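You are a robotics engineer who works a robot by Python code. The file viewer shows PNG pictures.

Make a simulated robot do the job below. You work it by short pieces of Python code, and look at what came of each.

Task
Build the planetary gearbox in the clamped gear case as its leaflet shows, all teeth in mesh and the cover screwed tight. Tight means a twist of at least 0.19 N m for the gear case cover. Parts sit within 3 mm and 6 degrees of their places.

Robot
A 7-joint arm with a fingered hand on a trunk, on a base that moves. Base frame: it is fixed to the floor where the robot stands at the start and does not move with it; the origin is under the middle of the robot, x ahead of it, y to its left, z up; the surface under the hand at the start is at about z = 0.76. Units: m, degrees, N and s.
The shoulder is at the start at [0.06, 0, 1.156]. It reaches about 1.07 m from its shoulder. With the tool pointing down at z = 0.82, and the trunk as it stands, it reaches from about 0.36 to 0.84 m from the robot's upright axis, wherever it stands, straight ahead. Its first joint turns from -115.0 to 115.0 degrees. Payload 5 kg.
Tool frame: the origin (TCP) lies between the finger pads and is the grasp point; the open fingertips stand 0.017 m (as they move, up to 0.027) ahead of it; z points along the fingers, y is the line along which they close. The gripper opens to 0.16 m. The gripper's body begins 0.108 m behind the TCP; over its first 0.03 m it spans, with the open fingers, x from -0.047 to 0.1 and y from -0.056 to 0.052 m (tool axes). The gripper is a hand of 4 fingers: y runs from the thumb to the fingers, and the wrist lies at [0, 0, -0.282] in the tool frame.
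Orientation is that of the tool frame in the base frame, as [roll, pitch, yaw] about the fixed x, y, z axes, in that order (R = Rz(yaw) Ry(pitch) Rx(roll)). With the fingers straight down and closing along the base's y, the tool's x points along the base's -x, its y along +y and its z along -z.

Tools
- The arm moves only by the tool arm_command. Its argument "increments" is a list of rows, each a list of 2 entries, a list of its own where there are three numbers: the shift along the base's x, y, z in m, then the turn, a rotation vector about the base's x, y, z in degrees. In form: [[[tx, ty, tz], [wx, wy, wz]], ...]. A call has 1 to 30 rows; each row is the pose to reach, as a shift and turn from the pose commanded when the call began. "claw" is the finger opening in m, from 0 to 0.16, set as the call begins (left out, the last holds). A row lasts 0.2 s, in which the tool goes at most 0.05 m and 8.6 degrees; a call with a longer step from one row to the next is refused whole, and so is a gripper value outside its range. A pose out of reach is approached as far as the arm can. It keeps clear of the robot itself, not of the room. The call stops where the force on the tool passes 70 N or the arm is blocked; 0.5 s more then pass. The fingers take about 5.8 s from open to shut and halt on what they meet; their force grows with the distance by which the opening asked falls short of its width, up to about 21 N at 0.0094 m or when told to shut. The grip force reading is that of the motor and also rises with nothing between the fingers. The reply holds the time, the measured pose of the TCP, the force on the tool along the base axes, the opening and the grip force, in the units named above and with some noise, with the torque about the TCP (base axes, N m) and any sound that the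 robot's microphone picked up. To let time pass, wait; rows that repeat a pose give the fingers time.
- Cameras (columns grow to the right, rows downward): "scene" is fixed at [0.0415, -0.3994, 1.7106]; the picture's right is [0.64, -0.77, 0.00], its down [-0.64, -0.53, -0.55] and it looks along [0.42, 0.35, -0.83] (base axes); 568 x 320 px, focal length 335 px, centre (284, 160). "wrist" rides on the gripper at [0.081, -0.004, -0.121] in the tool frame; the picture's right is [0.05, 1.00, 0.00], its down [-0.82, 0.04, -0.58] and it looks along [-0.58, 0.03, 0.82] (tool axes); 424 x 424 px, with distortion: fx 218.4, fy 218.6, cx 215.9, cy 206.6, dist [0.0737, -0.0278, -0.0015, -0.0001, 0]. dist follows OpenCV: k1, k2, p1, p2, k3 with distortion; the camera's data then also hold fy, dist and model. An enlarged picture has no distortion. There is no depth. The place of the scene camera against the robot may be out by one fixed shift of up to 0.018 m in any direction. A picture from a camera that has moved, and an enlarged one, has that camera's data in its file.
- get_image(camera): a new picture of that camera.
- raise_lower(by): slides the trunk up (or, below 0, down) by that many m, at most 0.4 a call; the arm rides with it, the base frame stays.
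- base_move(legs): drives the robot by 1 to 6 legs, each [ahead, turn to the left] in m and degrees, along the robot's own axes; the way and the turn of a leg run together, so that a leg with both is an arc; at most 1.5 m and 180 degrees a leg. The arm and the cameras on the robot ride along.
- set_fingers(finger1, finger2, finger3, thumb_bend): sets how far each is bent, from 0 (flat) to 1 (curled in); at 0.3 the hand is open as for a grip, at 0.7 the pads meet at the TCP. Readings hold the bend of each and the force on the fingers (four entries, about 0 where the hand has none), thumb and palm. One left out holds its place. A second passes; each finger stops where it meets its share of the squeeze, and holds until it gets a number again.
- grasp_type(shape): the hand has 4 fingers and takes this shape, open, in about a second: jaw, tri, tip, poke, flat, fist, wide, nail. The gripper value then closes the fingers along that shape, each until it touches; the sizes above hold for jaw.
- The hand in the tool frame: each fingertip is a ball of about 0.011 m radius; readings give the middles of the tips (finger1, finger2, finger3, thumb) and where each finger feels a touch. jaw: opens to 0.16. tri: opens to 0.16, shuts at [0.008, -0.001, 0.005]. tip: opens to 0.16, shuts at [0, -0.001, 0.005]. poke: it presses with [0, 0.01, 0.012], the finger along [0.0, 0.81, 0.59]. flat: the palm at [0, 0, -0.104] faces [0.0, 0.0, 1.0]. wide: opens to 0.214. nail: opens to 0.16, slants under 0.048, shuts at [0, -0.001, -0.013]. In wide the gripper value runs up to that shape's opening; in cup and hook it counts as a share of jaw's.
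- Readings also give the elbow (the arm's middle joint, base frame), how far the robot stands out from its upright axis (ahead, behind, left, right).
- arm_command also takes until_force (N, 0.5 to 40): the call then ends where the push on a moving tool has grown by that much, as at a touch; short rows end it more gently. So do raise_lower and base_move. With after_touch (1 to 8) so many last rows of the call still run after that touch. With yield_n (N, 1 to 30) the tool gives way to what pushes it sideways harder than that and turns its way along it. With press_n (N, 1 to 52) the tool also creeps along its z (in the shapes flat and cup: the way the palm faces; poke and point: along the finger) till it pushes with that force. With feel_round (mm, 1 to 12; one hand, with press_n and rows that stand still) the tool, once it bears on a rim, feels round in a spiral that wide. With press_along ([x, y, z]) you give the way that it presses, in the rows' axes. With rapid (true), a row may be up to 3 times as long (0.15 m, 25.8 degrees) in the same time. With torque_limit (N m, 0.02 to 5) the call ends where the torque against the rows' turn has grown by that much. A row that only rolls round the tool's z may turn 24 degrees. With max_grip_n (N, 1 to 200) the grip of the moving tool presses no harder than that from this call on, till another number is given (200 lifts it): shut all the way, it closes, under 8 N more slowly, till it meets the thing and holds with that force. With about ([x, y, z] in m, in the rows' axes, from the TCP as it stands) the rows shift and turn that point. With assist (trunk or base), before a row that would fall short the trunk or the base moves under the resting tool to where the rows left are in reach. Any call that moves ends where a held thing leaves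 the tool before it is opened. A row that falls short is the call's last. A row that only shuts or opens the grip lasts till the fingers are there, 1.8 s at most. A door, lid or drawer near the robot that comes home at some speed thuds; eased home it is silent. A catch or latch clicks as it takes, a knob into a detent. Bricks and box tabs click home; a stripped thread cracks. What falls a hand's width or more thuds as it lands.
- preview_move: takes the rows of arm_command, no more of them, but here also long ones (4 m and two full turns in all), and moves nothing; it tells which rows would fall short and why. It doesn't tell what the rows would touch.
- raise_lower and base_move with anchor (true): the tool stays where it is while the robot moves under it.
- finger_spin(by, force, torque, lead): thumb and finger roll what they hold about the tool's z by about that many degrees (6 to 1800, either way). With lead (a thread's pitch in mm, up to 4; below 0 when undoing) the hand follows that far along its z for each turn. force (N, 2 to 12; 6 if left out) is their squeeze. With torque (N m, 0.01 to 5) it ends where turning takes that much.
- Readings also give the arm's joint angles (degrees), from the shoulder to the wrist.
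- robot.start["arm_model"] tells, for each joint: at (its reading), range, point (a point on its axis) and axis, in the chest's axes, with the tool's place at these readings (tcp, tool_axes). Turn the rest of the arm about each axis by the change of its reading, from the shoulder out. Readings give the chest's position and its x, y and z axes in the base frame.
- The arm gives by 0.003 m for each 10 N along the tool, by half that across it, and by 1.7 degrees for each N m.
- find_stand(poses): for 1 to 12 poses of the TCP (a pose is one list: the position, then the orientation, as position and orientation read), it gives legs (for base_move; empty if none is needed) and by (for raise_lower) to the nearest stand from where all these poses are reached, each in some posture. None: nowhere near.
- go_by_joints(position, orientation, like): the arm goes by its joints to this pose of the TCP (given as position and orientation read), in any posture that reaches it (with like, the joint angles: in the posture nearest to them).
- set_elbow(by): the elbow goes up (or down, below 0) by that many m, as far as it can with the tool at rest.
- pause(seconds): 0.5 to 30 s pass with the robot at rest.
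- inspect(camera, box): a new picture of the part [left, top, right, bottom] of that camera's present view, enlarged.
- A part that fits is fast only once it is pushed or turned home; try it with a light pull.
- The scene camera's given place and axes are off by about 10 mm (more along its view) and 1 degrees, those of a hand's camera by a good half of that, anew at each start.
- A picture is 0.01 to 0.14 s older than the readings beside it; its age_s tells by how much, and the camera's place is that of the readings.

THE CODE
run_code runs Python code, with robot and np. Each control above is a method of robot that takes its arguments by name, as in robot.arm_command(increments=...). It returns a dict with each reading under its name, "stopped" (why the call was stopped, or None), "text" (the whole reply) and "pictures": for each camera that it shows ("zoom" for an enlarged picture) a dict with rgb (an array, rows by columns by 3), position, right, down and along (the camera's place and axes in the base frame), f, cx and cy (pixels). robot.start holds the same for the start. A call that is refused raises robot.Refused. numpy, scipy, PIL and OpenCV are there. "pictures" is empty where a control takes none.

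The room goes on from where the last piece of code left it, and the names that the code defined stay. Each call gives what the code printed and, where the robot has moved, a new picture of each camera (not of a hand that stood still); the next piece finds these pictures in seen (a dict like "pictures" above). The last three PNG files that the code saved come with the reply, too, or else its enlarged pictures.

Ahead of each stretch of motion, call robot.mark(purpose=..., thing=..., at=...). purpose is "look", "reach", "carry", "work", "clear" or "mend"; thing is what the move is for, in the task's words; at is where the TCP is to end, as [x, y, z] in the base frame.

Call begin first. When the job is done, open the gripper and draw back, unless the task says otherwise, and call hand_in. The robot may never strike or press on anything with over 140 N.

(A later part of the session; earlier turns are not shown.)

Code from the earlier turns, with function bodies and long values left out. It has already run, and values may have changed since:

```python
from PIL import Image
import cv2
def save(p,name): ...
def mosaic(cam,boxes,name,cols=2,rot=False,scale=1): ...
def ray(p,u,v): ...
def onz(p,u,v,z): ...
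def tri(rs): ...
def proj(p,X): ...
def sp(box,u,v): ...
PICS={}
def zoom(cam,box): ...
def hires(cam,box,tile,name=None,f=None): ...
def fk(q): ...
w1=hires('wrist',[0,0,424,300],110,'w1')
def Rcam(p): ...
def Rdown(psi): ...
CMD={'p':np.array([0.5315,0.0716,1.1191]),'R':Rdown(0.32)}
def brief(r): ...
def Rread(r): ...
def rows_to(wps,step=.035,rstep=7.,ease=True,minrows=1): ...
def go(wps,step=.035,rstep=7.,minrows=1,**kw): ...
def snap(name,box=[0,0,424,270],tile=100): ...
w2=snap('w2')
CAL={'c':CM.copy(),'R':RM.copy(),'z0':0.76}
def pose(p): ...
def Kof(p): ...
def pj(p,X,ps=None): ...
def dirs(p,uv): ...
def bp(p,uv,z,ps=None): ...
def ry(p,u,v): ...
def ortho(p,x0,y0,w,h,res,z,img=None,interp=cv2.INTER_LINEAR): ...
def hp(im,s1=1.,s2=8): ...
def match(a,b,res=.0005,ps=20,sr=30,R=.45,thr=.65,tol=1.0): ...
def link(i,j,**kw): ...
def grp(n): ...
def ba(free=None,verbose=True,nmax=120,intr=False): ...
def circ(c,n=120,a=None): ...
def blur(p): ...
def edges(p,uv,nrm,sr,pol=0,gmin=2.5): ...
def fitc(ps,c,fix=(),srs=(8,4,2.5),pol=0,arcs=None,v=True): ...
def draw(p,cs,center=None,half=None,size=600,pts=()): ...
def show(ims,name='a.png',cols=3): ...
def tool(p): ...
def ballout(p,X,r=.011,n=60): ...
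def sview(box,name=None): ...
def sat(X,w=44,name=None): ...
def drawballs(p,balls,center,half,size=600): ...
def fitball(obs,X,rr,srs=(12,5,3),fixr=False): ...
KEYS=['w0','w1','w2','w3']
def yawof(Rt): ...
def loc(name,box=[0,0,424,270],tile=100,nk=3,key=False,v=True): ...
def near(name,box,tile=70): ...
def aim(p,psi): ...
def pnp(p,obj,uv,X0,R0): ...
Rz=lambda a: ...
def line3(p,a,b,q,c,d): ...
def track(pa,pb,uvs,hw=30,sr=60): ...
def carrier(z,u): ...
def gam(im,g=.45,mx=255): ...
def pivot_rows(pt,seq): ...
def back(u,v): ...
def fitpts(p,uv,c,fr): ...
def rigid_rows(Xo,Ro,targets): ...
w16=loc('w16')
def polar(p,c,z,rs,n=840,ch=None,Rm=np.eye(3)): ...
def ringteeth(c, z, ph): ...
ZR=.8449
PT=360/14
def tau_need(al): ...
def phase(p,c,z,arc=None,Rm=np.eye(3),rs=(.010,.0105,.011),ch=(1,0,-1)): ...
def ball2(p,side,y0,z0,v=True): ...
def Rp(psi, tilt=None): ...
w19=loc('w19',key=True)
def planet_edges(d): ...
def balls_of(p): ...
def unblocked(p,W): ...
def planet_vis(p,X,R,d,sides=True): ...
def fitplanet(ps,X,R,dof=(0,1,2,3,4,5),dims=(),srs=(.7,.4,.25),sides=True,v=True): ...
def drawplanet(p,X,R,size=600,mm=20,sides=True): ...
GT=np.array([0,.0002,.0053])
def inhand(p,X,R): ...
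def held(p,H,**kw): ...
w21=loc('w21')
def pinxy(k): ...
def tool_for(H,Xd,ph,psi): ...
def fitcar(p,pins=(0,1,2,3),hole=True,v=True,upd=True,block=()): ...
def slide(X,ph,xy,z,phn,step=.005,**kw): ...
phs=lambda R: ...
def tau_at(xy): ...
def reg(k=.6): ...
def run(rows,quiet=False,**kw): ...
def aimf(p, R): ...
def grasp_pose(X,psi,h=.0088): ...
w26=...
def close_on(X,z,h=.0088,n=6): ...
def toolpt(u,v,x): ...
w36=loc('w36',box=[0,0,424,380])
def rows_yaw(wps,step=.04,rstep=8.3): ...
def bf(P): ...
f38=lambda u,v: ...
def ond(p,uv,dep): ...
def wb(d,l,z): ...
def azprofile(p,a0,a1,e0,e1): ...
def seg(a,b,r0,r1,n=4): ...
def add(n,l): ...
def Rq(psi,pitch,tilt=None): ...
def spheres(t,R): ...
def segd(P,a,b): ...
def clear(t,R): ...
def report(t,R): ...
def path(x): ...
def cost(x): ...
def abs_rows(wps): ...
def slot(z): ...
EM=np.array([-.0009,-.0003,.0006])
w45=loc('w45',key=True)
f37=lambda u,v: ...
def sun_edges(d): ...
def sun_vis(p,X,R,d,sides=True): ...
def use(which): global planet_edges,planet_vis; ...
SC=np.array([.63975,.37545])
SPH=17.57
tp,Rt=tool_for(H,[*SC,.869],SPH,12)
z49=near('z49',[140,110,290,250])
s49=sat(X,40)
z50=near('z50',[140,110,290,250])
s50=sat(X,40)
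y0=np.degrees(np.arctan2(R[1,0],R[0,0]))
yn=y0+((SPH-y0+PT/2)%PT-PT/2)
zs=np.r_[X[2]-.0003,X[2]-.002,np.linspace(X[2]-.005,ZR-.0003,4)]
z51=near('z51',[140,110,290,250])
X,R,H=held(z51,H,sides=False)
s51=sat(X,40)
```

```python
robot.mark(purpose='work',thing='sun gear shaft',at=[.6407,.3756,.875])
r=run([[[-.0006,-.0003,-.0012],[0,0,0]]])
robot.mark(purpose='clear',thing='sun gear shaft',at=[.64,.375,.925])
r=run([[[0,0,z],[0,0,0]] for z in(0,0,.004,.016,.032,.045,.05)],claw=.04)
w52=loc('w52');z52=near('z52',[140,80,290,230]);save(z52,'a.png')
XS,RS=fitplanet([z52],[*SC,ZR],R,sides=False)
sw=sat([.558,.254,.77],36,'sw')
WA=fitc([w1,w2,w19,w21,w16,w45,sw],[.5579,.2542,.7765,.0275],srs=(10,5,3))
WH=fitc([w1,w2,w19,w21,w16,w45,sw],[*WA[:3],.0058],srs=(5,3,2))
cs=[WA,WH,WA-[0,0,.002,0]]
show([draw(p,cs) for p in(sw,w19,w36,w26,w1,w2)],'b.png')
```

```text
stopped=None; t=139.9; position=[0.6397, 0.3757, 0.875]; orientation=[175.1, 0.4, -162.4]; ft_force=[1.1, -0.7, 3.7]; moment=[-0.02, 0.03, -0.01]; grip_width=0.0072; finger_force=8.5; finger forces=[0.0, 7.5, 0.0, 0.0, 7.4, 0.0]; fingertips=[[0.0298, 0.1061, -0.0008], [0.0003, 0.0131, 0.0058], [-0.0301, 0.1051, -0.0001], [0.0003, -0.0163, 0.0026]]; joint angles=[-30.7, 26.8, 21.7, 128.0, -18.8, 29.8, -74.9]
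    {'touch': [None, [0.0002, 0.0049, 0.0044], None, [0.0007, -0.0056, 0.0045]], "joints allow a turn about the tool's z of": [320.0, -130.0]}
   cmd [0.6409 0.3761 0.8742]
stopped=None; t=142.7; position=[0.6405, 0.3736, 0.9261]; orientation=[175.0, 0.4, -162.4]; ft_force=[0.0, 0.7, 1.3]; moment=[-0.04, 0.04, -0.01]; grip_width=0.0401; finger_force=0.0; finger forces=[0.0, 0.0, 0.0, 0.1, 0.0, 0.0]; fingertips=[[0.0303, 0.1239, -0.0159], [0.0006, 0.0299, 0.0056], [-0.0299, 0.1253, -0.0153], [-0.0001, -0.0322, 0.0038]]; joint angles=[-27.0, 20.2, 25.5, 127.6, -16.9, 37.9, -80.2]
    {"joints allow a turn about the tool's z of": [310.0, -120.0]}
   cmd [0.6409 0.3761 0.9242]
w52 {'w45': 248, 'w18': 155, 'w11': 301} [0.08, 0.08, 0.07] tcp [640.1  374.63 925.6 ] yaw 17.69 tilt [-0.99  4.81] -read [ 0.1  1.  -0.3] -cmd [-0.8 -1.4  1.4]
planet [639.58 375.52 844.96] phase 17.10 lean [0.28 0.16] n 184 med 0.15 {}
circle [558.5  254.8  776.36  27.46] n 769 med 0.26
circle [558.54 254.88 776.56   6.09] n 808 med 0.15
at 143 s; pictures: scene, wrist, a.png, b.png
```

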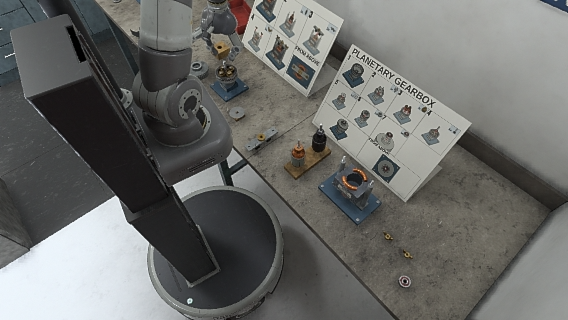

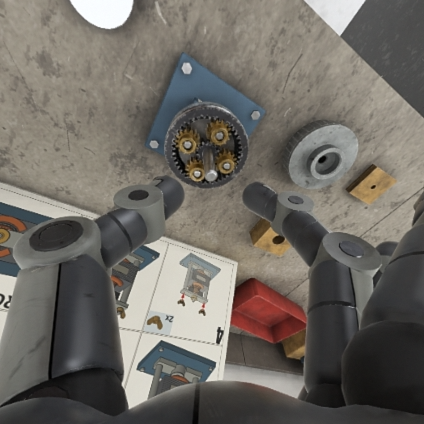

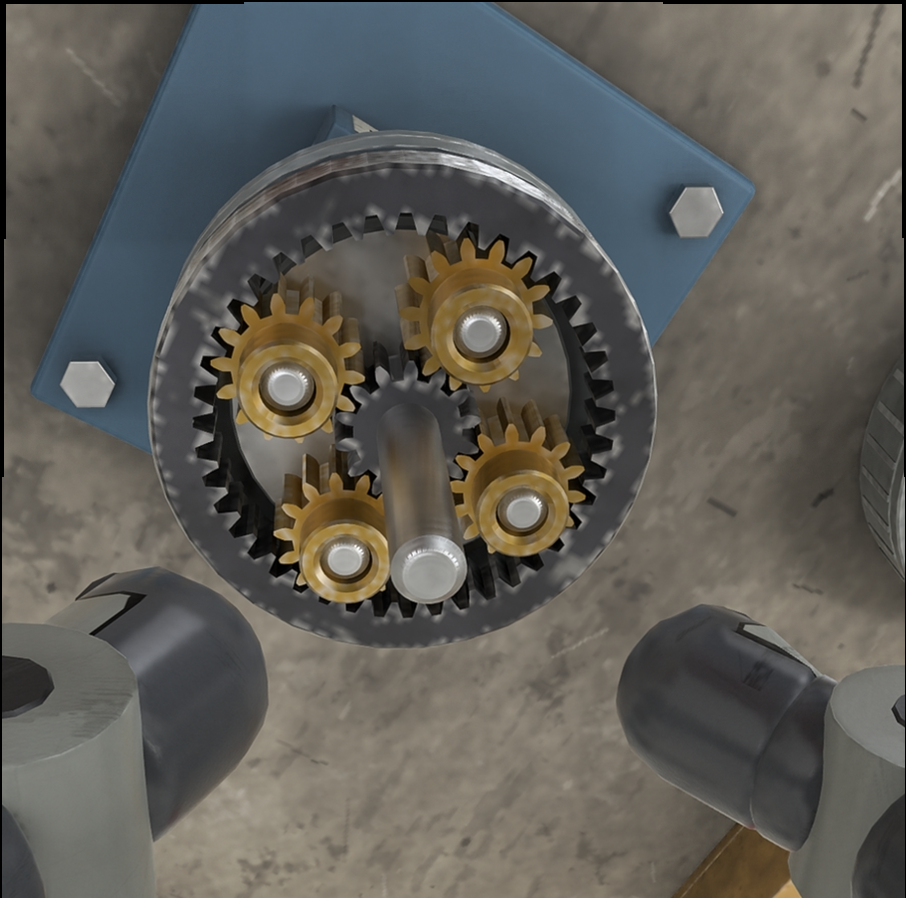

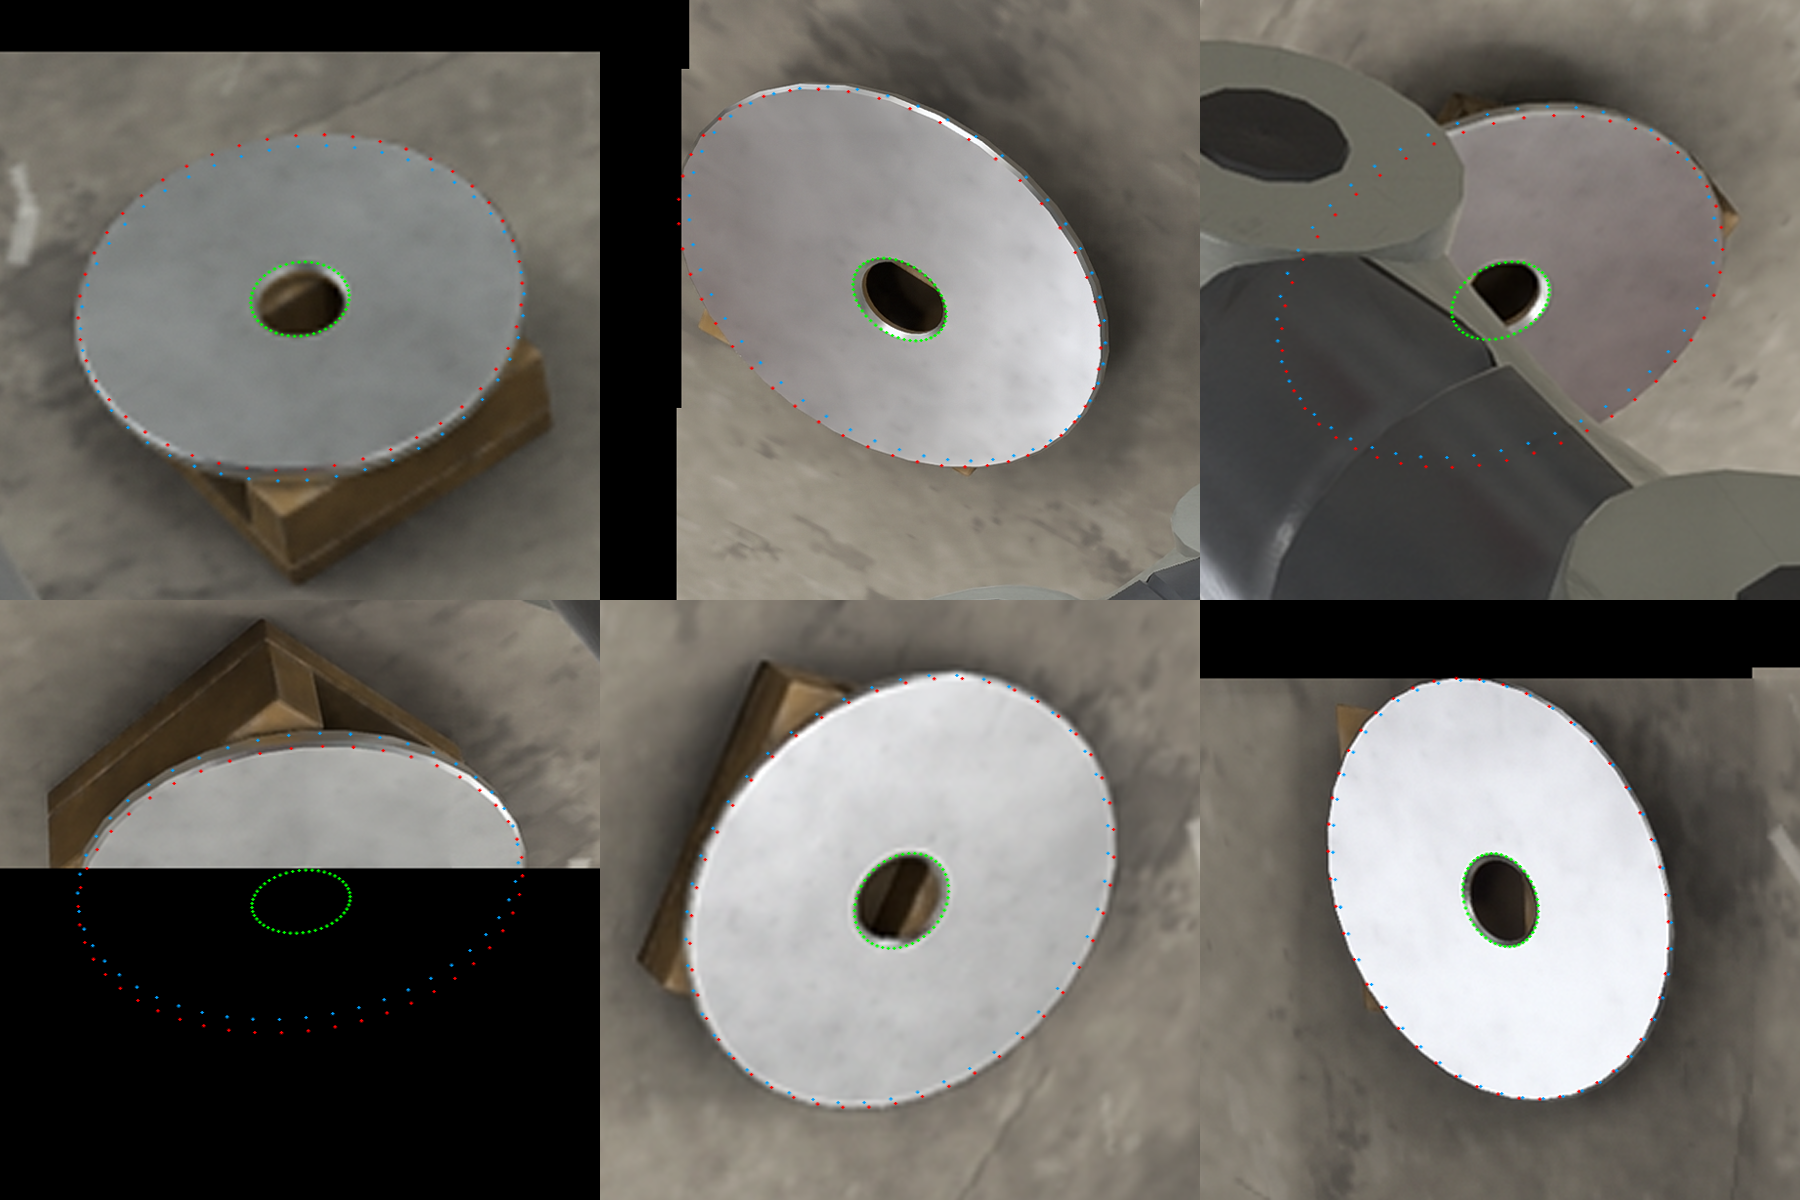

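```python
import inspect
a=robot.get_image(camera='scene')['pictures']['scene'];b=robot.get_image(camera='wrist')['pictures']['wrist']
Image.fromarray(a['rgb']).resize((1136,640),Image.BICUBIC).save('a.png')
Image.fromarray(b['rgb']).resize((848,848),Image.BICUBIC).save('b.png')
q=sat(WA[:3],50,'swa');save(q,'c.png')
```

```text
at 143 s; pictures: a.png, b.png, c.png
```

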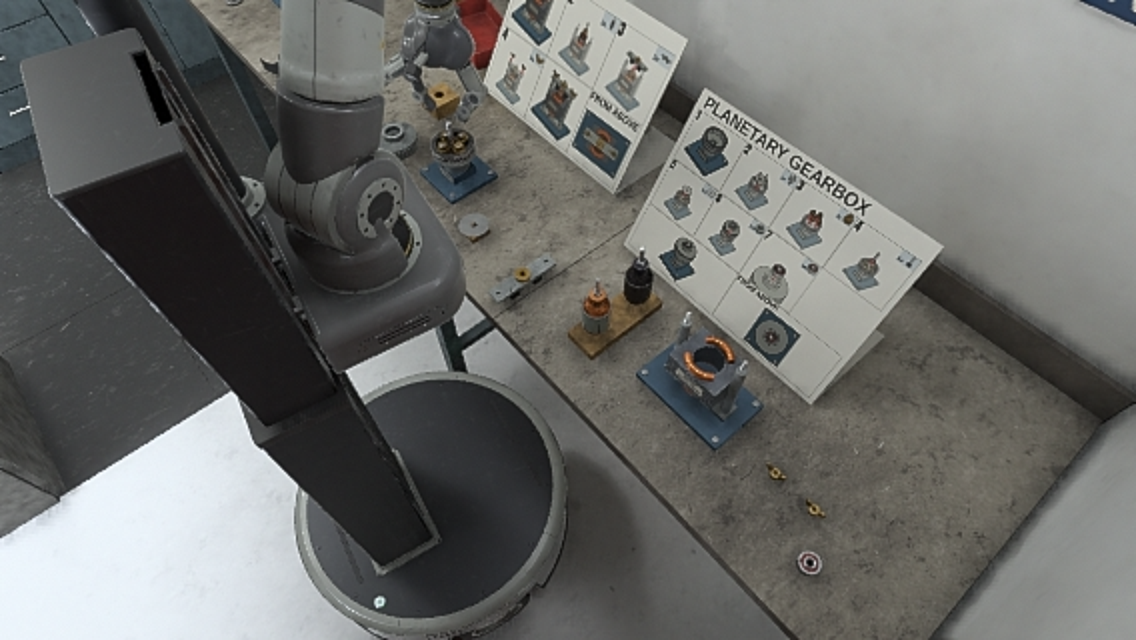

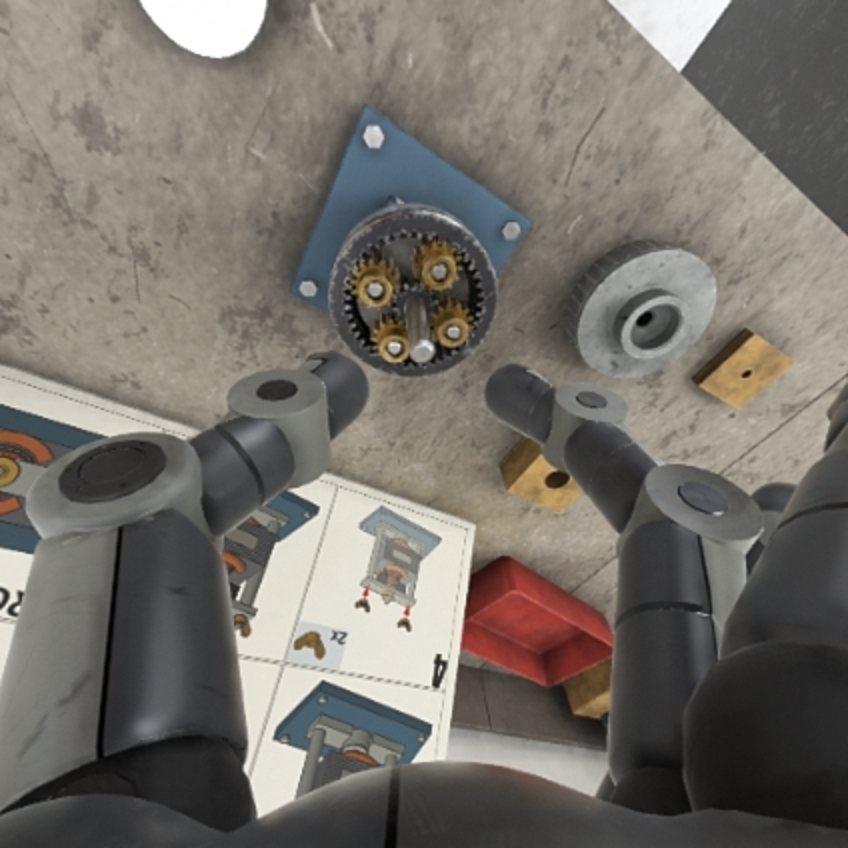

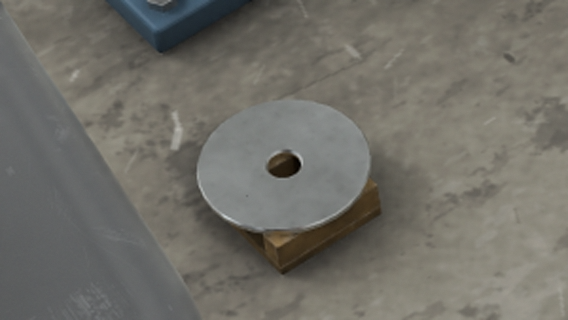

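```python
q=hires('scene',[315,70,430,190],40,'leaf2');save(q,'a.png');print(q['rgb'].shape)
ims=[];nm=[]
for k,p in PICS.items():
    try:
        C,R=pose(p)
        c=(WA[:3]-C)@R
        if c[2]<=0: continue
        u=pj(p,WA[:3])[0]
        H,W=p['rgb'].shape[:2]
        if 0<u[0]<W and 0<u[1]<H and k[0] in 'wz':
            nm.append((k,round(p['f']/c[2]/1000,2),np.round(C-WA[:3],2)))
    except Exception as e: pass
for n in nm: print(n)
```

```text
(1669, 1611, 3)
('w0', np.float64(1.65), array([-0.21, -0.37,  0.46]))
('w1', np.float64(1.89), array([-0.11, -0.19,  0.46]))
('w2', np.float64(3.32), array([0.02, 0.11, 0.35]))
('w16', np.float64(5.21), array([-0.  ,  0.13,  0.21]))
('w17', np.float64(5.27), array([-0.  ,  0.13,  0.21]))
('w18', np.float64(5.26), array([-0.  ,  0.13,  0.21]))
('w19', np.float64(7.07), array([0.05, 0.08, 0.13]))
('w20', np.float64(7.15), array([0.05, 0.08, 0.13]))
('w21', np.float64(6.06), array([0.05, 0.08, 0.16]))
('w22', np.float64(4.34), array([-0.01,  0.15,  0.23]))
('w23', np.float64(4.52), array([-0.02,  0.14,  0.22]))
('w24', np.float64(4.62), array([-0.02,  0.15,  0.21]))
('w25', np.float64(4.11), array([-0.02,  0.15,  0.24]))
('w34', np.float64(3.14), array([0.16, 0.16, 0.23]))
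('w35', np.float64(3.27), array([0.16, 0.16, 0.21]))
('w36', np.float64(3.02), array([0.16, 0.16, 0.24]))
('z36', np.float64(4.31), array([0.16, 0.16, 0.24]))
('w43', np.float64(5.55), array([-0.02,  0.1 ,  0.22]))
('w44', np.float64(6.65), array([-0.03,  0.09,  0.19]))
('w45', np.float64(4.59), array([0.01, 0.11, 0.26]))
at 143 s; pictures: a.png
```

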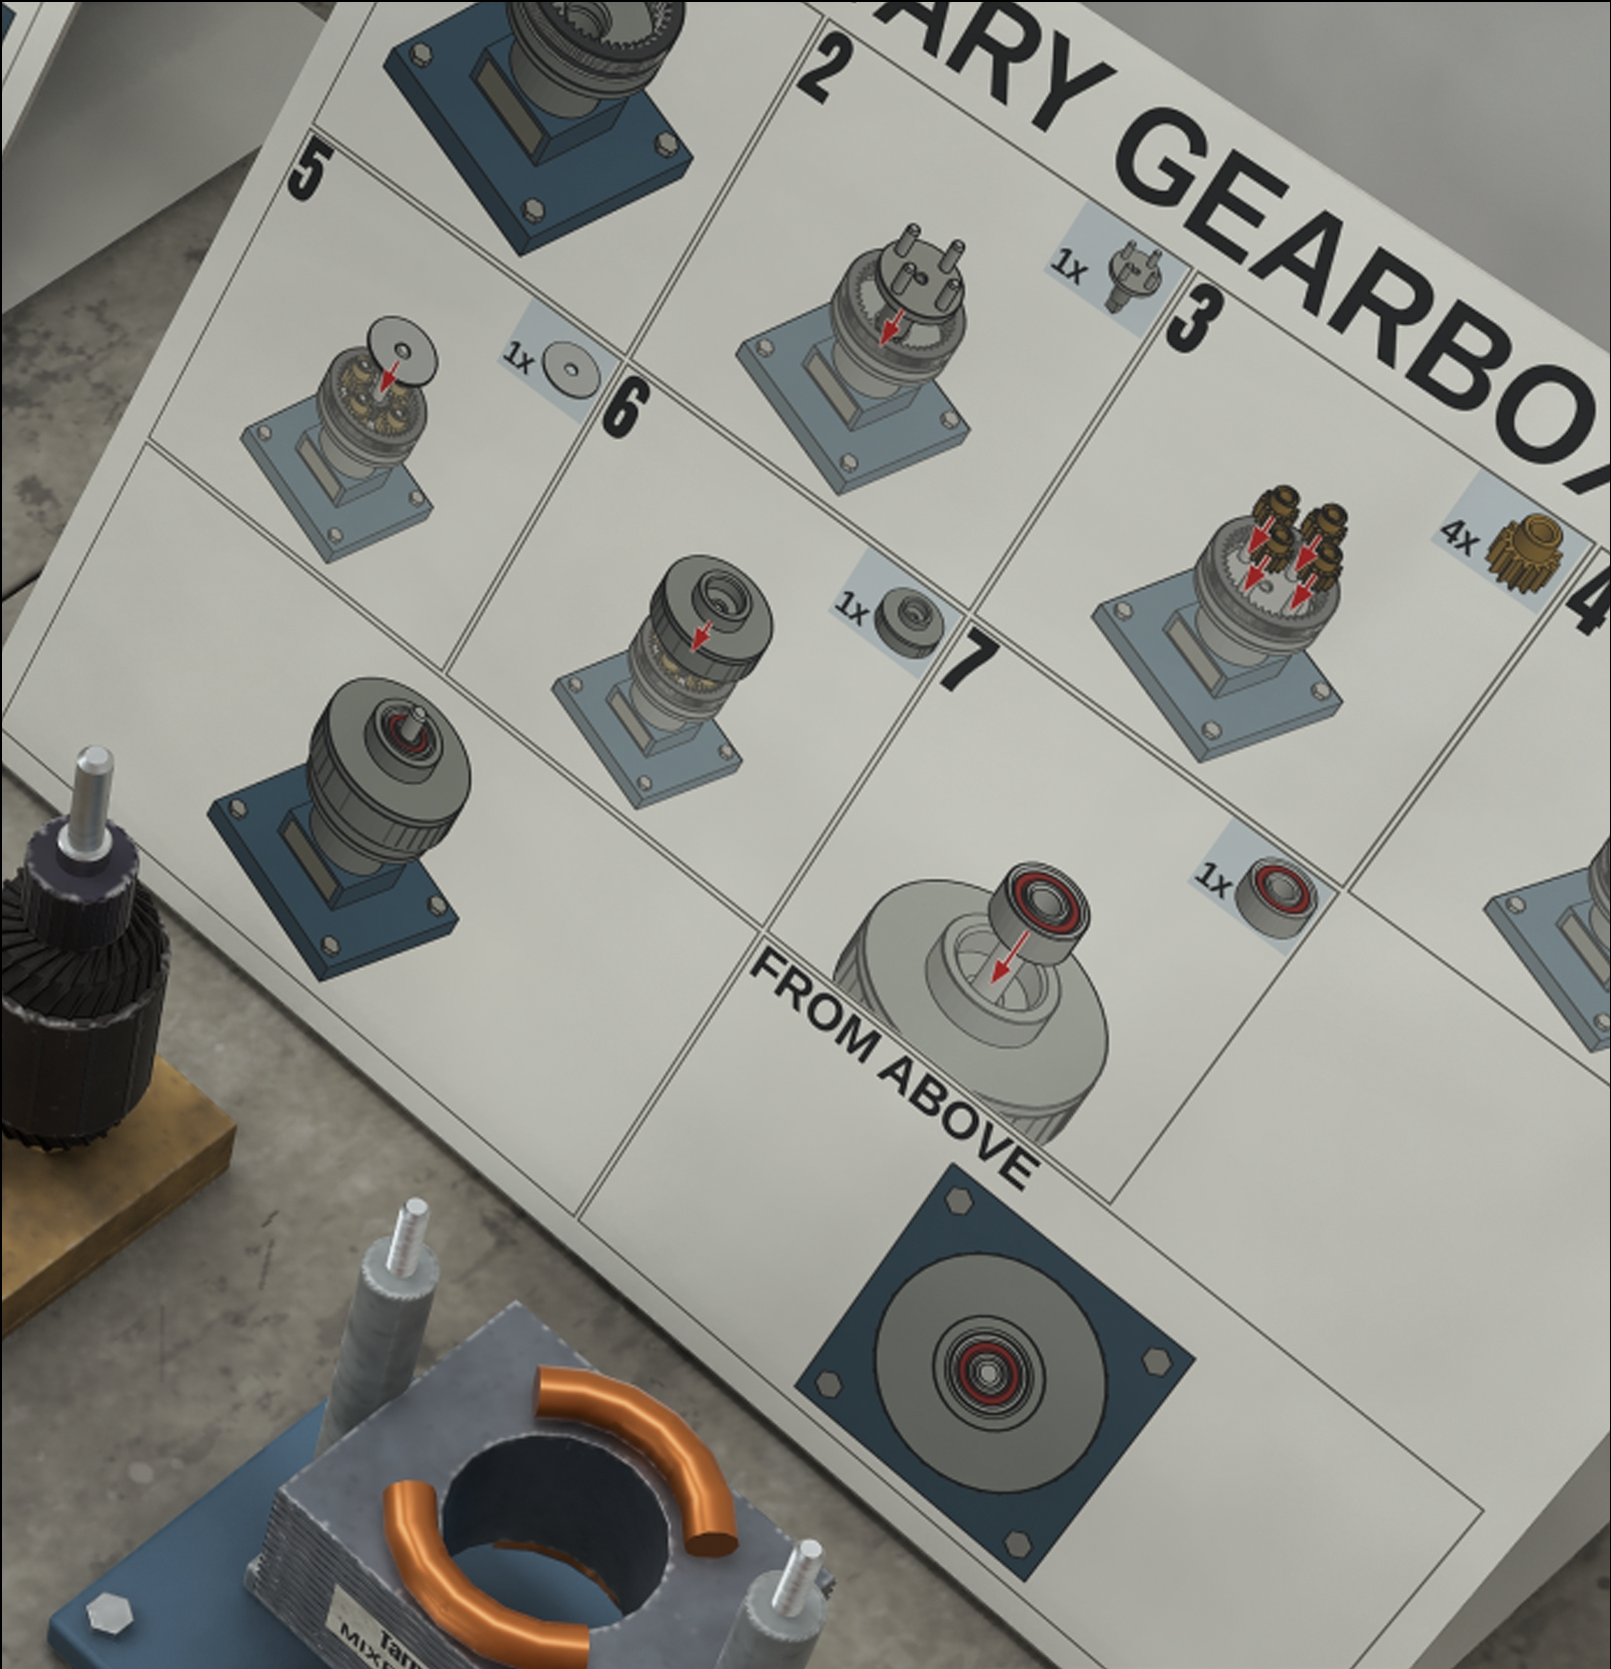

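```python
def topv(p,c,z,half=.05,size=600):
    g=np.linspace(-half,half,size);Y,X=np.meshgrid(-g,-g) # up=+x, left=+y
    P=np.c_[c[0]+X.ravel(),c[1]+Y.ravel(),np.full(X.size,z)]
    uv=pj(p,P).astype(np.float32).reshape(size,size,2)
    return cv2.remap(p['rgb'],uv[...,0],uv[...,1],cv2.INTER_CUBIC)
show([topv(PICS[k],WA,.7745) for k in ['swa','w1','w2','w20','z36','w44']],'a.png',3)
print(CAL['c'],CAL['R'])
```

```text
[ 0.0797 -0.003  -0.1218] [[ 0.0549 -0.8187 -0.5716]
 [ 0.9985  0.0424  0.0353]
 [-0.0046 -0.5727  0.8198]]
at 143 s; pictures: a.png
```

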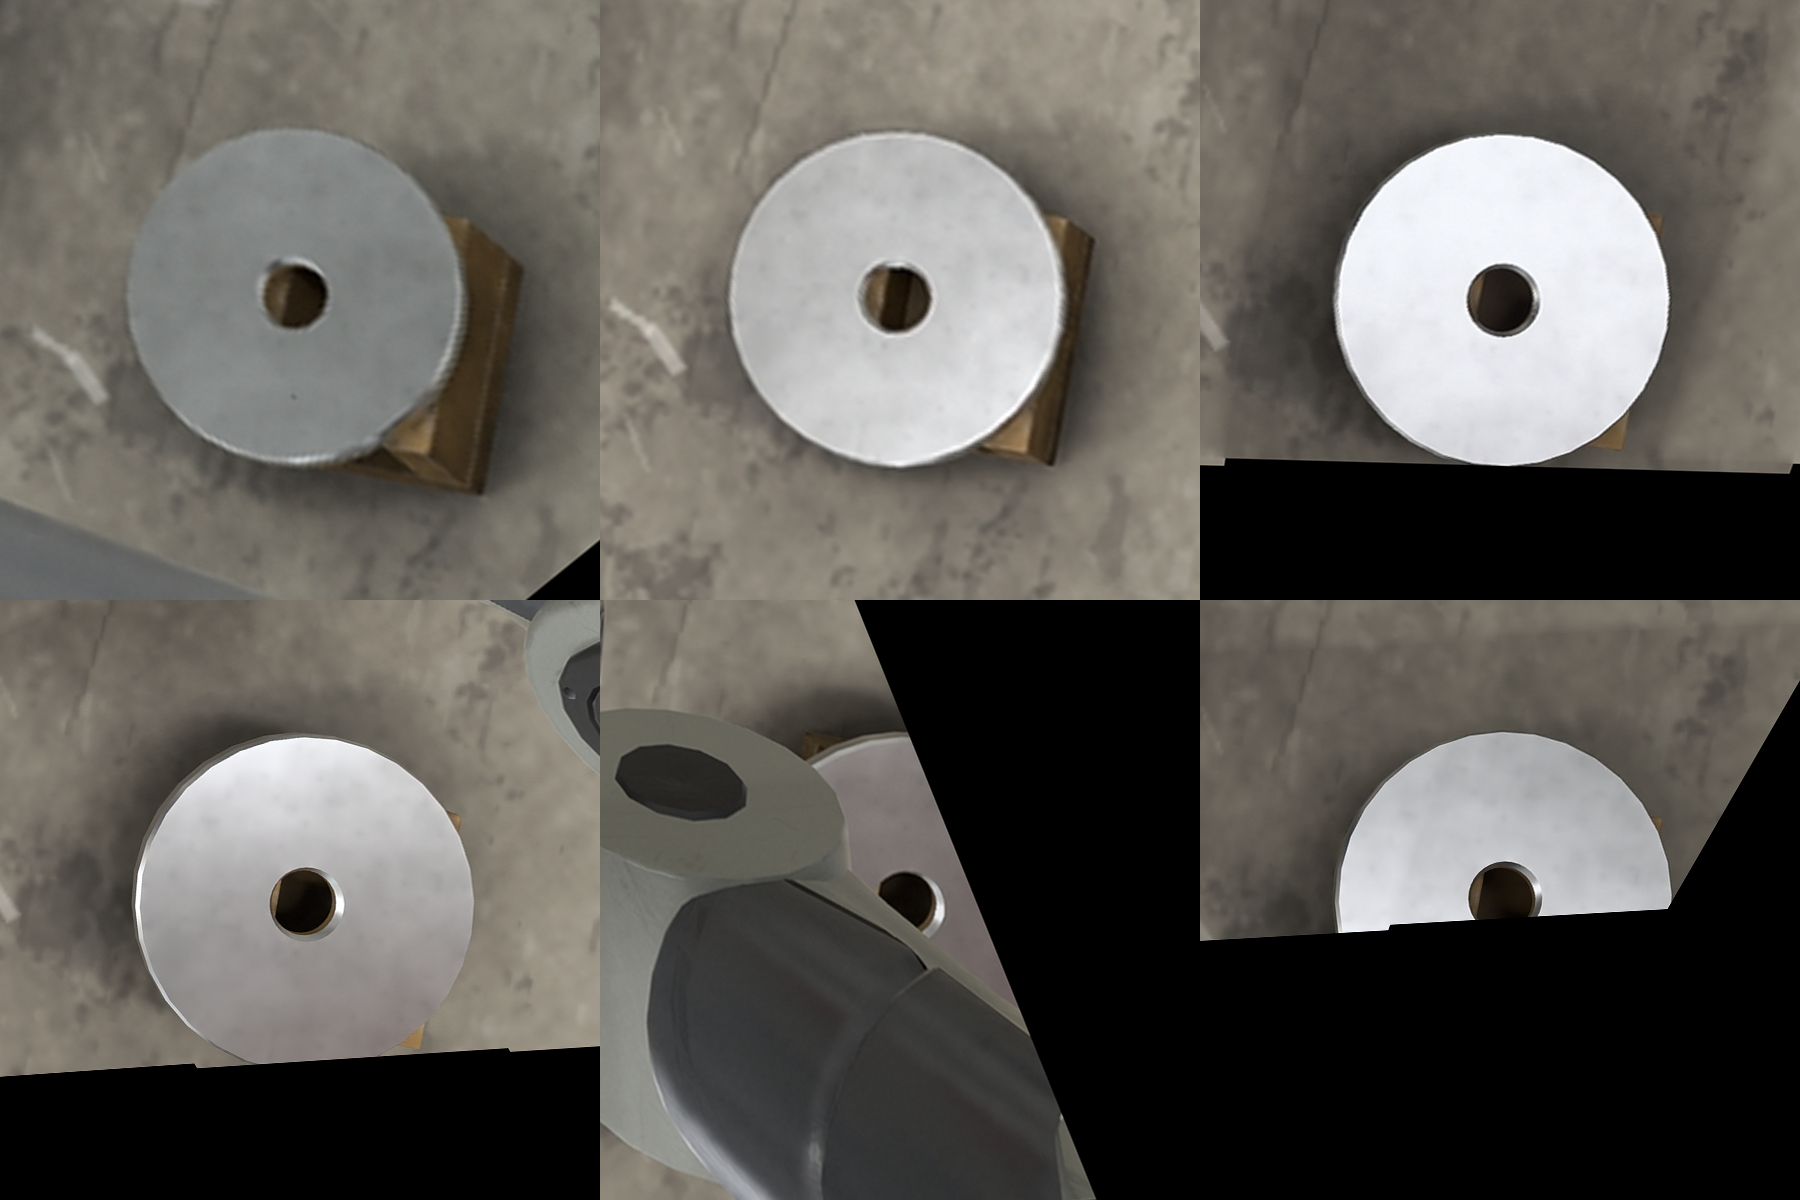

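```python
for psi in [80,-10]:
    R=Rp(psi);g=np.array([WA[0],WA[1],.7753])-R@GT
    wps=[aimf([.60,.31,.92],Rp(17.7+(psi-17.7)*.5)),aimf([g[0],g[1],.85],R),aimf(g,R)]
    rows=rows_to(wps)
    print(psi,len(rows),robot.preview_move(increments=rows)['text'])
print(robot.start['arm_model'])
```

```text
80 13 every row is in reach
fingertips at the last pose, as now bent (base frame): [[0.433, 0.247, 0.802], [0.53, 0.26, 0.776], [0.443, 0.306, 0.802], [0.591, 0.249, 0.775]]
-10 10 would fall short: row 7, 8 (row 7: joint 4 at its end (1 is at the shoulder); short by 0.029 m and 3.0 degrees; another posture of the arm reaches the last pose; with assist the robot looks for a place from which the rows are in reach)
fingertips at the last pose, as now bent (base frame): [[0.552, 0.38, 0.802], [0.564, 0.284, 0.776], [0.611, 0.37, 0.802], [0.553, 0.223, 0.775]]
{'at': [-3.9, -3.16, -20.82, 120.01, -21.97, 74.17, -127.01], 'range': [[-112.0, 112.0], [-18.0, 155.0], [-147.0, 147.0], [2.0, 147.0], [-164.0, 164.0], [-164.0, 164.0], [-172.0, 172.0]], 'point': [[0.06, 0.0, -0.0999], [0.06, 0.0, 0.0001], [0.0536, -0.0005, 0.116], [0.0764, -0.013, 0.3884], [0.201, -0.0504, 0.3664], [0.4295, -0.1172, 0.2448], [0.4295, -0.1172, 0.1748]], 'axis': [[0.0, 0.0, -1.0], [-0.0681, 0.9977, 0.0], [-0.0551, -0.0038, 0.9985], [0.2904, 0.9567, 0.0196], [0.8548, -0.2501, -0.4548], [0.5214, 0.6914, -0.5001], [0.0, 0.0001, -1.0]], 'slides': [False, False, False, False, False, False, False], 'tcp': [0.4295, -0.1172, -0.0369], 'tool_axes': [[-1.0, 0.0001, 0.0], [0.0001, 1.0, 0.0001], [0.0, 0.0001, -1.0]]}
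at 143 s; pictures: scene, wrist
```

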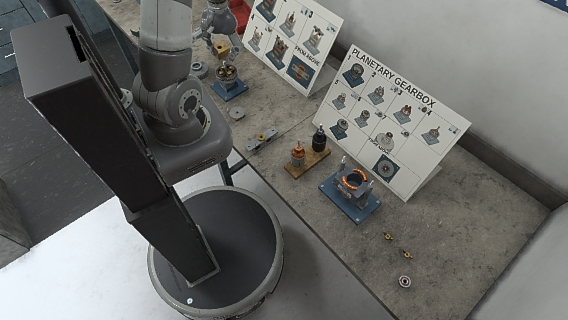

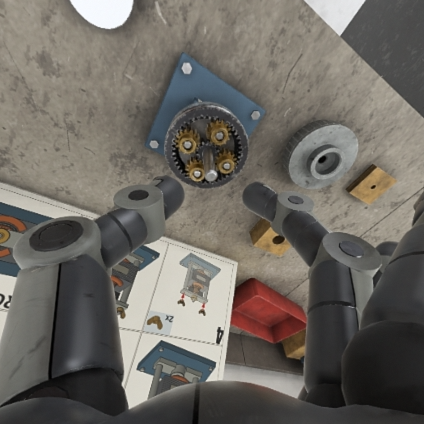

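```python
RW=Rp(80,2.0);gW=np.array([WA[0],WA[1],.7754])-RW@GT
wps=[aimf([.610,.328,.922],Rp(45,3.5)),aimf([.575,.277,.872],Rp(70,2.5)),aimf([gW[0]+.001,gW[1]+.002,.82],RW),aimf(gW+[0,0,.003],RW)]
rows=rows_to(wps)
pv=robot.preview_move(increments=rows)['text'];print(len(rows),pv)
if pv.startswith('every'):
    robot.mark(purpose='reach',thing='washer',at=[float(a) for a in gW])
    r=run(rows,claw=.068)
    p=loc('w53',key=False)
    q=near('z53',[110,130,330,270],75)
    save(q,'a.png')
    c=fitc([q],WA,fix=(2,3));save({'rgb':draw(q,[WA],size=900)},'b.png')
```

```text
13 every row is in reach
fingertips at the last pose, as now bent (base frame): [[0.432, 0.247, 0.804], [0.529, 0.26, 0.779], [0.442, 0.306, 0.804], [0.59, 0.249, 0.779]]
stopped=None; t=145.7; position=[0.5571, 0.2543, 0.7844]; orientation=[177.8, 0.4, -100.4]; ft_force=[-0.7, 0.5, -0.4]; moment=[0.0, 0.04, -0.01]; grip_width=0.0674; finger_force=0.1; finger forces=[0.0, 0.0, 0.0, 0.1, 0.1, 0.0]; fingertips=[[0.0299, 0.125, -0.0145], [0.0006, 0.044, 0.0057], [-0.0299, 0.1253, -0.0153], [0.0001, -0.0461, 0.0042]]; joint angles=[-32.7, 33.8, 8.3, 144.6, -42.4, 5.6, -110.1]
    {"joints allow a turn about the tool's z of": [360.0, -90.0]}
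   cmd [0.5598 0.255  0.7831]
w53 {'w19': 0, 'w1': 85, 'w13': 26} [0.09, 0.11] tcp [558.43 254.44 783.63] yaw 79.55 tilt [-2.09  0.78] -read [ 1.  -0.7 -0.6] -cmd [-1.3 -0.6  0.5]
circle [558.53 254.84 776.36  27.46] n 117 med 0.39
at 146 s; pictures: scene, wrist, a.png, b.png
```

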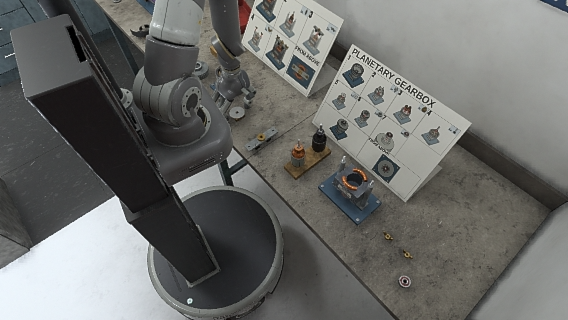

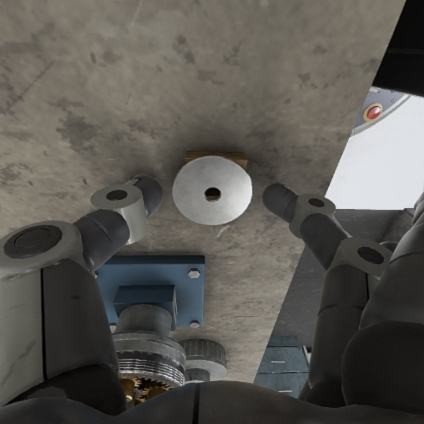

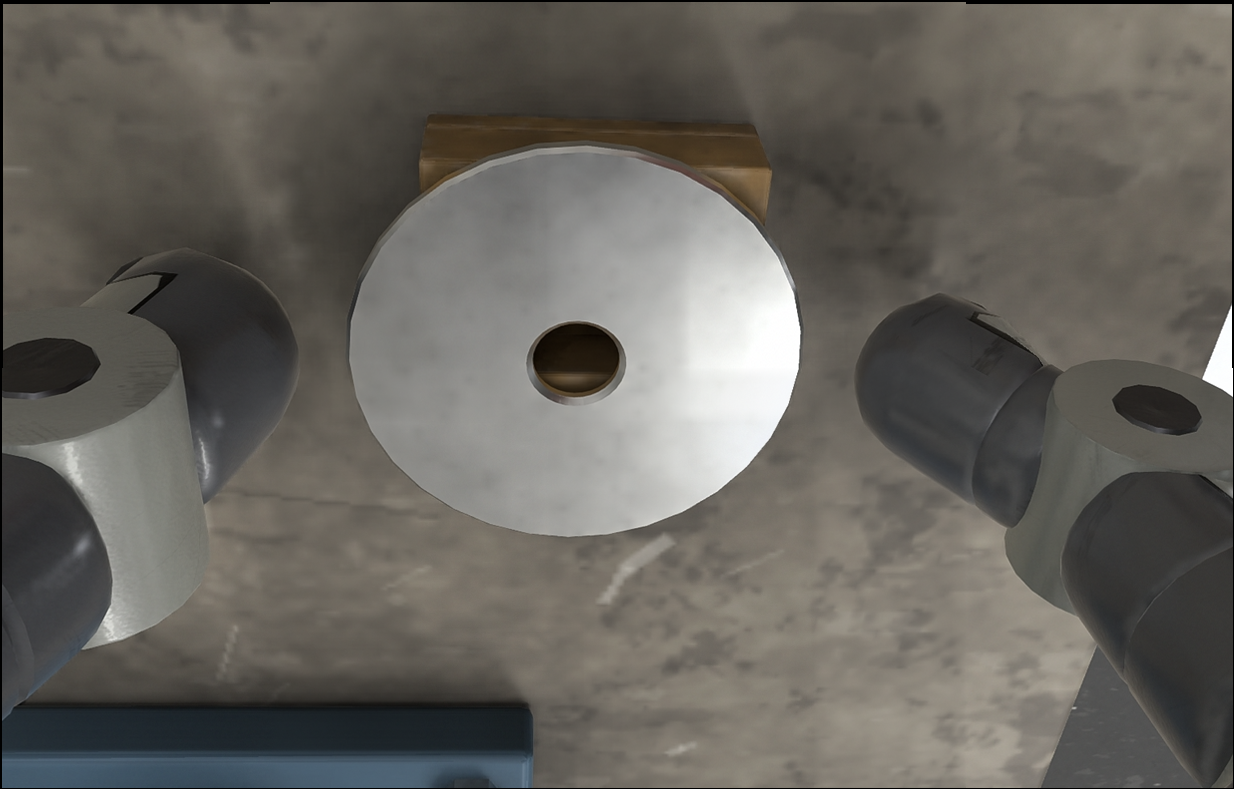

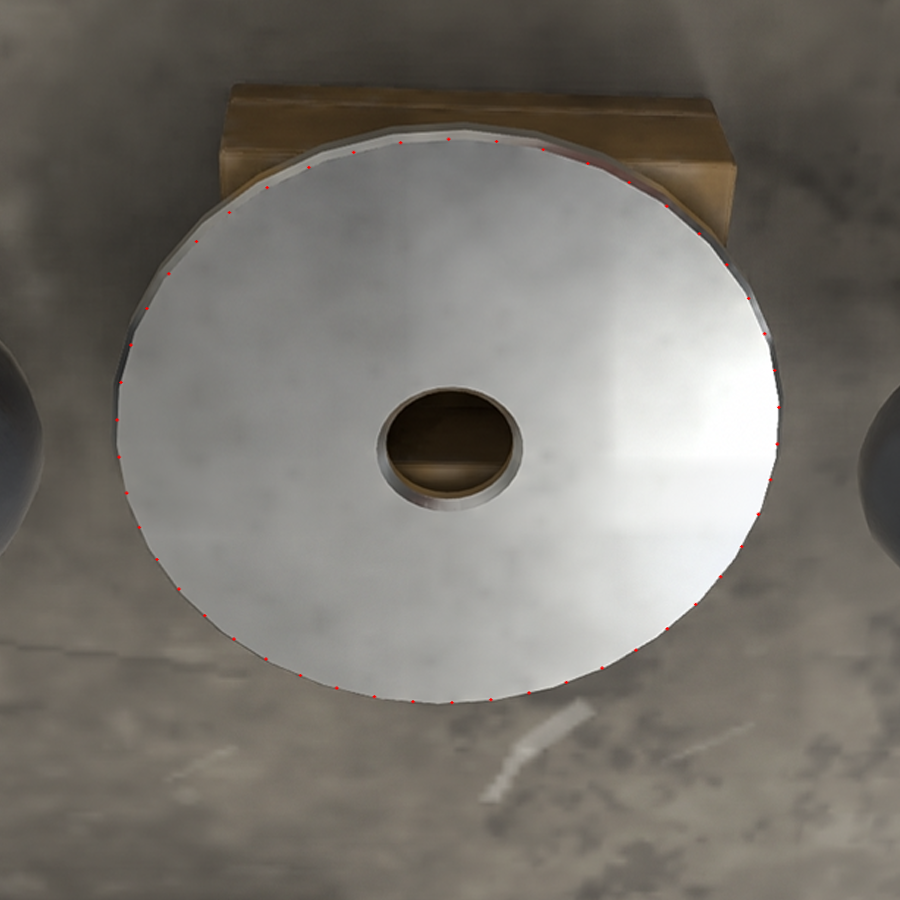

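```python
g=np.array([c[0],c[1],.7753])-CMD['Rt']@(GT+[.0002,0,0])
print(g-CMD['t'])
rows=abs_rows([(CMD['p']+(g-CMD['t']),CMD['R'])]*3)
robot.mark(purpose='reach',thing='washer',at=[float(a) for a in g])
r=run(rows,claw=0,max_grip_n=7)
p=loc('w54');q=near('z54',[110,130,330,270],75)
c=fitc([q],WA,fix=(2,3));save(q,'a.png')
print('in tool',CMD['Rt'].T@(c[:3]-CMD['t']))
```

```text
[ 0.0005  0.0005 -0.003 ]
stopped=None; t=146.8; position=[0.5588, 0.2557, 0.7809]; orientation=[177.8, 0.4, -100.4]; ft_force=[0.3, 0.3, -0.6]; moment=[0.01, -0.01, -0.02]; grip_width=0.0505; finger_force=6.9; finger forces=[0.1, 2.0, 0.0, 0.0, 2.0, 0.1]; fingertips=[[0.03, 0.1246, -0.0138], [0.0008, 0.0366, 0.0068], [-0.0304, 0.1239, -0.0138], [0.0002, -0.0387, 0.0045]]; joint angles=[-33.7, 34.5, 7.4, 144.3, -42.3, 5.0, -109.6]
    {'mean force': [0.15, -0.38, -0.06], 'touch': [None, [-0.0004, 0.0267, 0.0054], None, [0.0, -0.0268, 0.0045]], "joints allow a turn about the tool's z of": [360.0, -90.0]}
   cmd [0.5603 0.2555 0.78  ]
w54 {'w19': 0, 'w1': 81, 'w13': 25} [0.09, 0.13] tcp [559.43 255.42 780.31] yaw 79.50 tilt [-2.    0.74] -read [ 0.5 -0.2 -0.4] -cmd [-0.9 -0.1  0.3]
circle [558.33 254.85 776.36  27.46] n 104 med 0.34
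in tool [0.0008 0.0008 0.004 ]
at 147 s; pictures: scene, wrist, a.png
```

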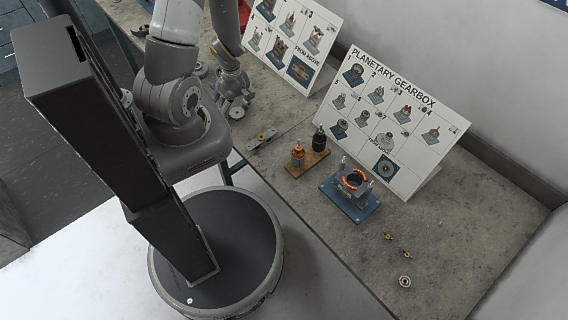

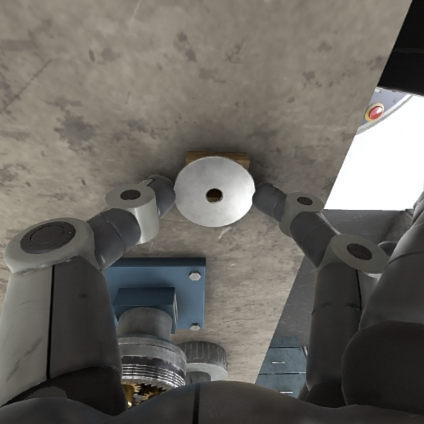

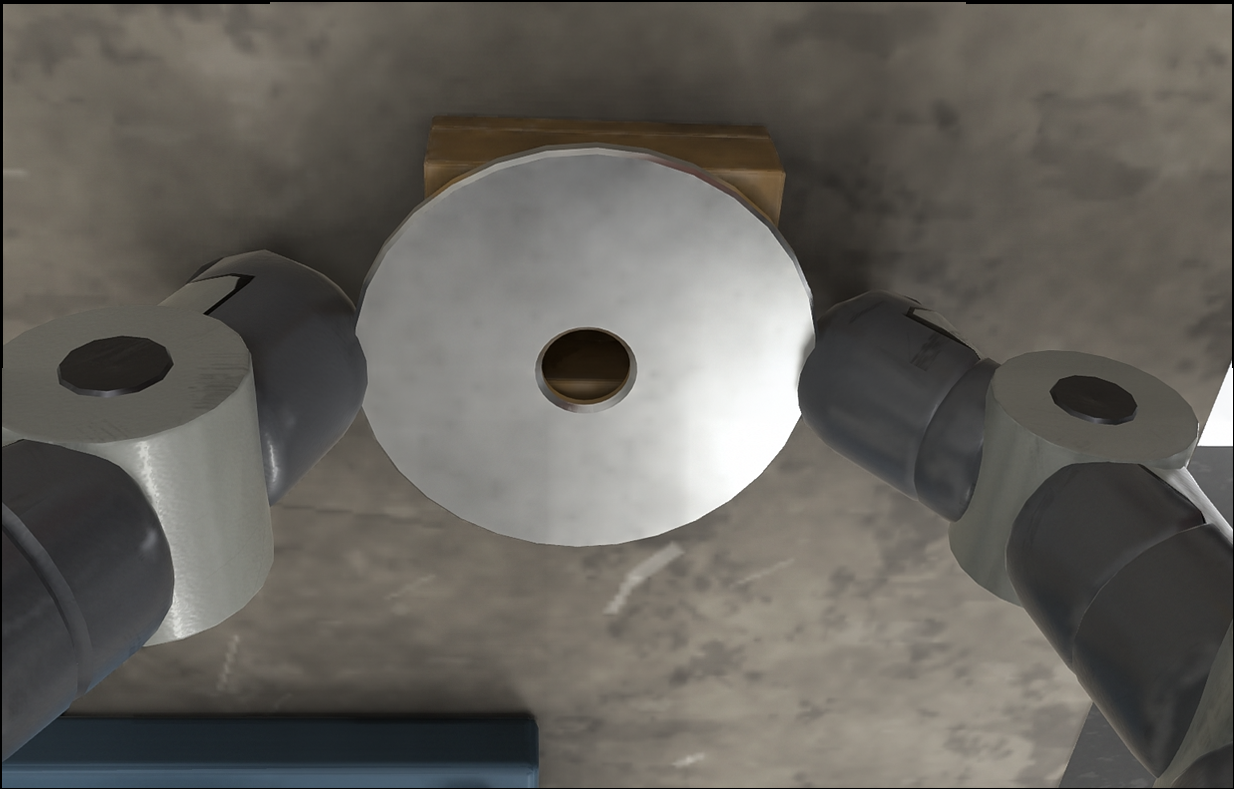

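```python
KEYS.append('w53')
cT=CMD['Rt'].T@(c[:3]-CMD['t']);nT=CMD['Rt'].T@np.array([0,0,1.])
print(XS,RS[:,2])
top=XS+RS[:,2]*(.8925-XS[2]);print('shaft top',top)
Rn=Rz(10)@CMD['R'];Rtn=Rz(10)@CMD['Rt']
tgt=top+[0,0,.0022+.004]-Rtn@cT
p0=CMD['p'];d=np.r_[(tgt-EM-p0)[:2],0]
wps=[(p0+[0,0,.012],CMD['R']),(p0+d*.12+[0,0,.05],Rz(2)@CMD['R']),(p0+d*.36+[0,0,.103],Rz(5)@CMD['R']),(p0+d*.65+[0,0,.131],Rz(8)@CMD['R']),(p0+d*.92+[0,0,.131],Rn),(tgt-EM,Rn)]
rows=rows_to(wps,step=.025)
pv=robot.preview_move(increments=rows)['text'];print(len(rows),pv,tgt)
if pv.startswith('every'):
    robot.mark(purpose='carry',thing='washer',at=[float(a) for a in tgt])
    r=run(rows,max_grip_n=10)
    p=loc('w55');q=near('z55',[110,130,330,270],75);save(q,'a.png')
    s=sat(top,44,'s55');save(s,'b.png')
```

```text
[0.6396 0.3755 0.845 ] [0.005  0.0027 1.    ]
shaft top [0.6398 0.3756 0.8925]
11 every row is in reach
fingertips at the last pose, as now bent (base frame): [[0.517, 0.347, 0.922], [0.605, 0.376, 0.897], [0.518, 0.407, 0.922], [0.679, 0.376, 0.897]] [0.6408 0.3764 0.9026]
stopped=None; t=149.4; position=[0.6398, 0.3776, 0.9016]; orientation=[177.7, 0.0, -90.6]; ft_force=[-0.1, 0.6, 0.6]; moment=[-0.01, 0.01, 0.03]; grip_width=0.0495; finger_force=9.5; finger forces=[0.0, 9.9, 0.0, 0.0, 9.9, 0.0]; fingertips=[[0.0299, 0.0977, 0.0036], [0.0, 0.0338, 0.006], [-0.0293, 0.0986, 0.004], [0.0002, -0.0387, 0.0045]]; joint angles=[-20.6, 28.1, 36.5, 124.5, -36.6, 43.2, -135.4]
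    {'touch': [None, [0.0001, 0.0261, 0.0056], None, [-0.0001, -0.0278, 0.0039]], "joints allow a turn about the tool's z of": [360.0, -50.0]}
   cmd [0.6417 0.3767 0.902 ]
w55 {'w11': 113, 'w13': 91, 'w18': 112} [0.08, 0.08, 0.08] tcp [641.49 376.92 901.54] yaw 89.37 tilt [-2.29 -0.07] -read [ 1.1 -0.4 -0.2] -cmd [-0.2  0.2 -0.5]
at 149 s; pictures: scene, wrist, a.png, b.png
```

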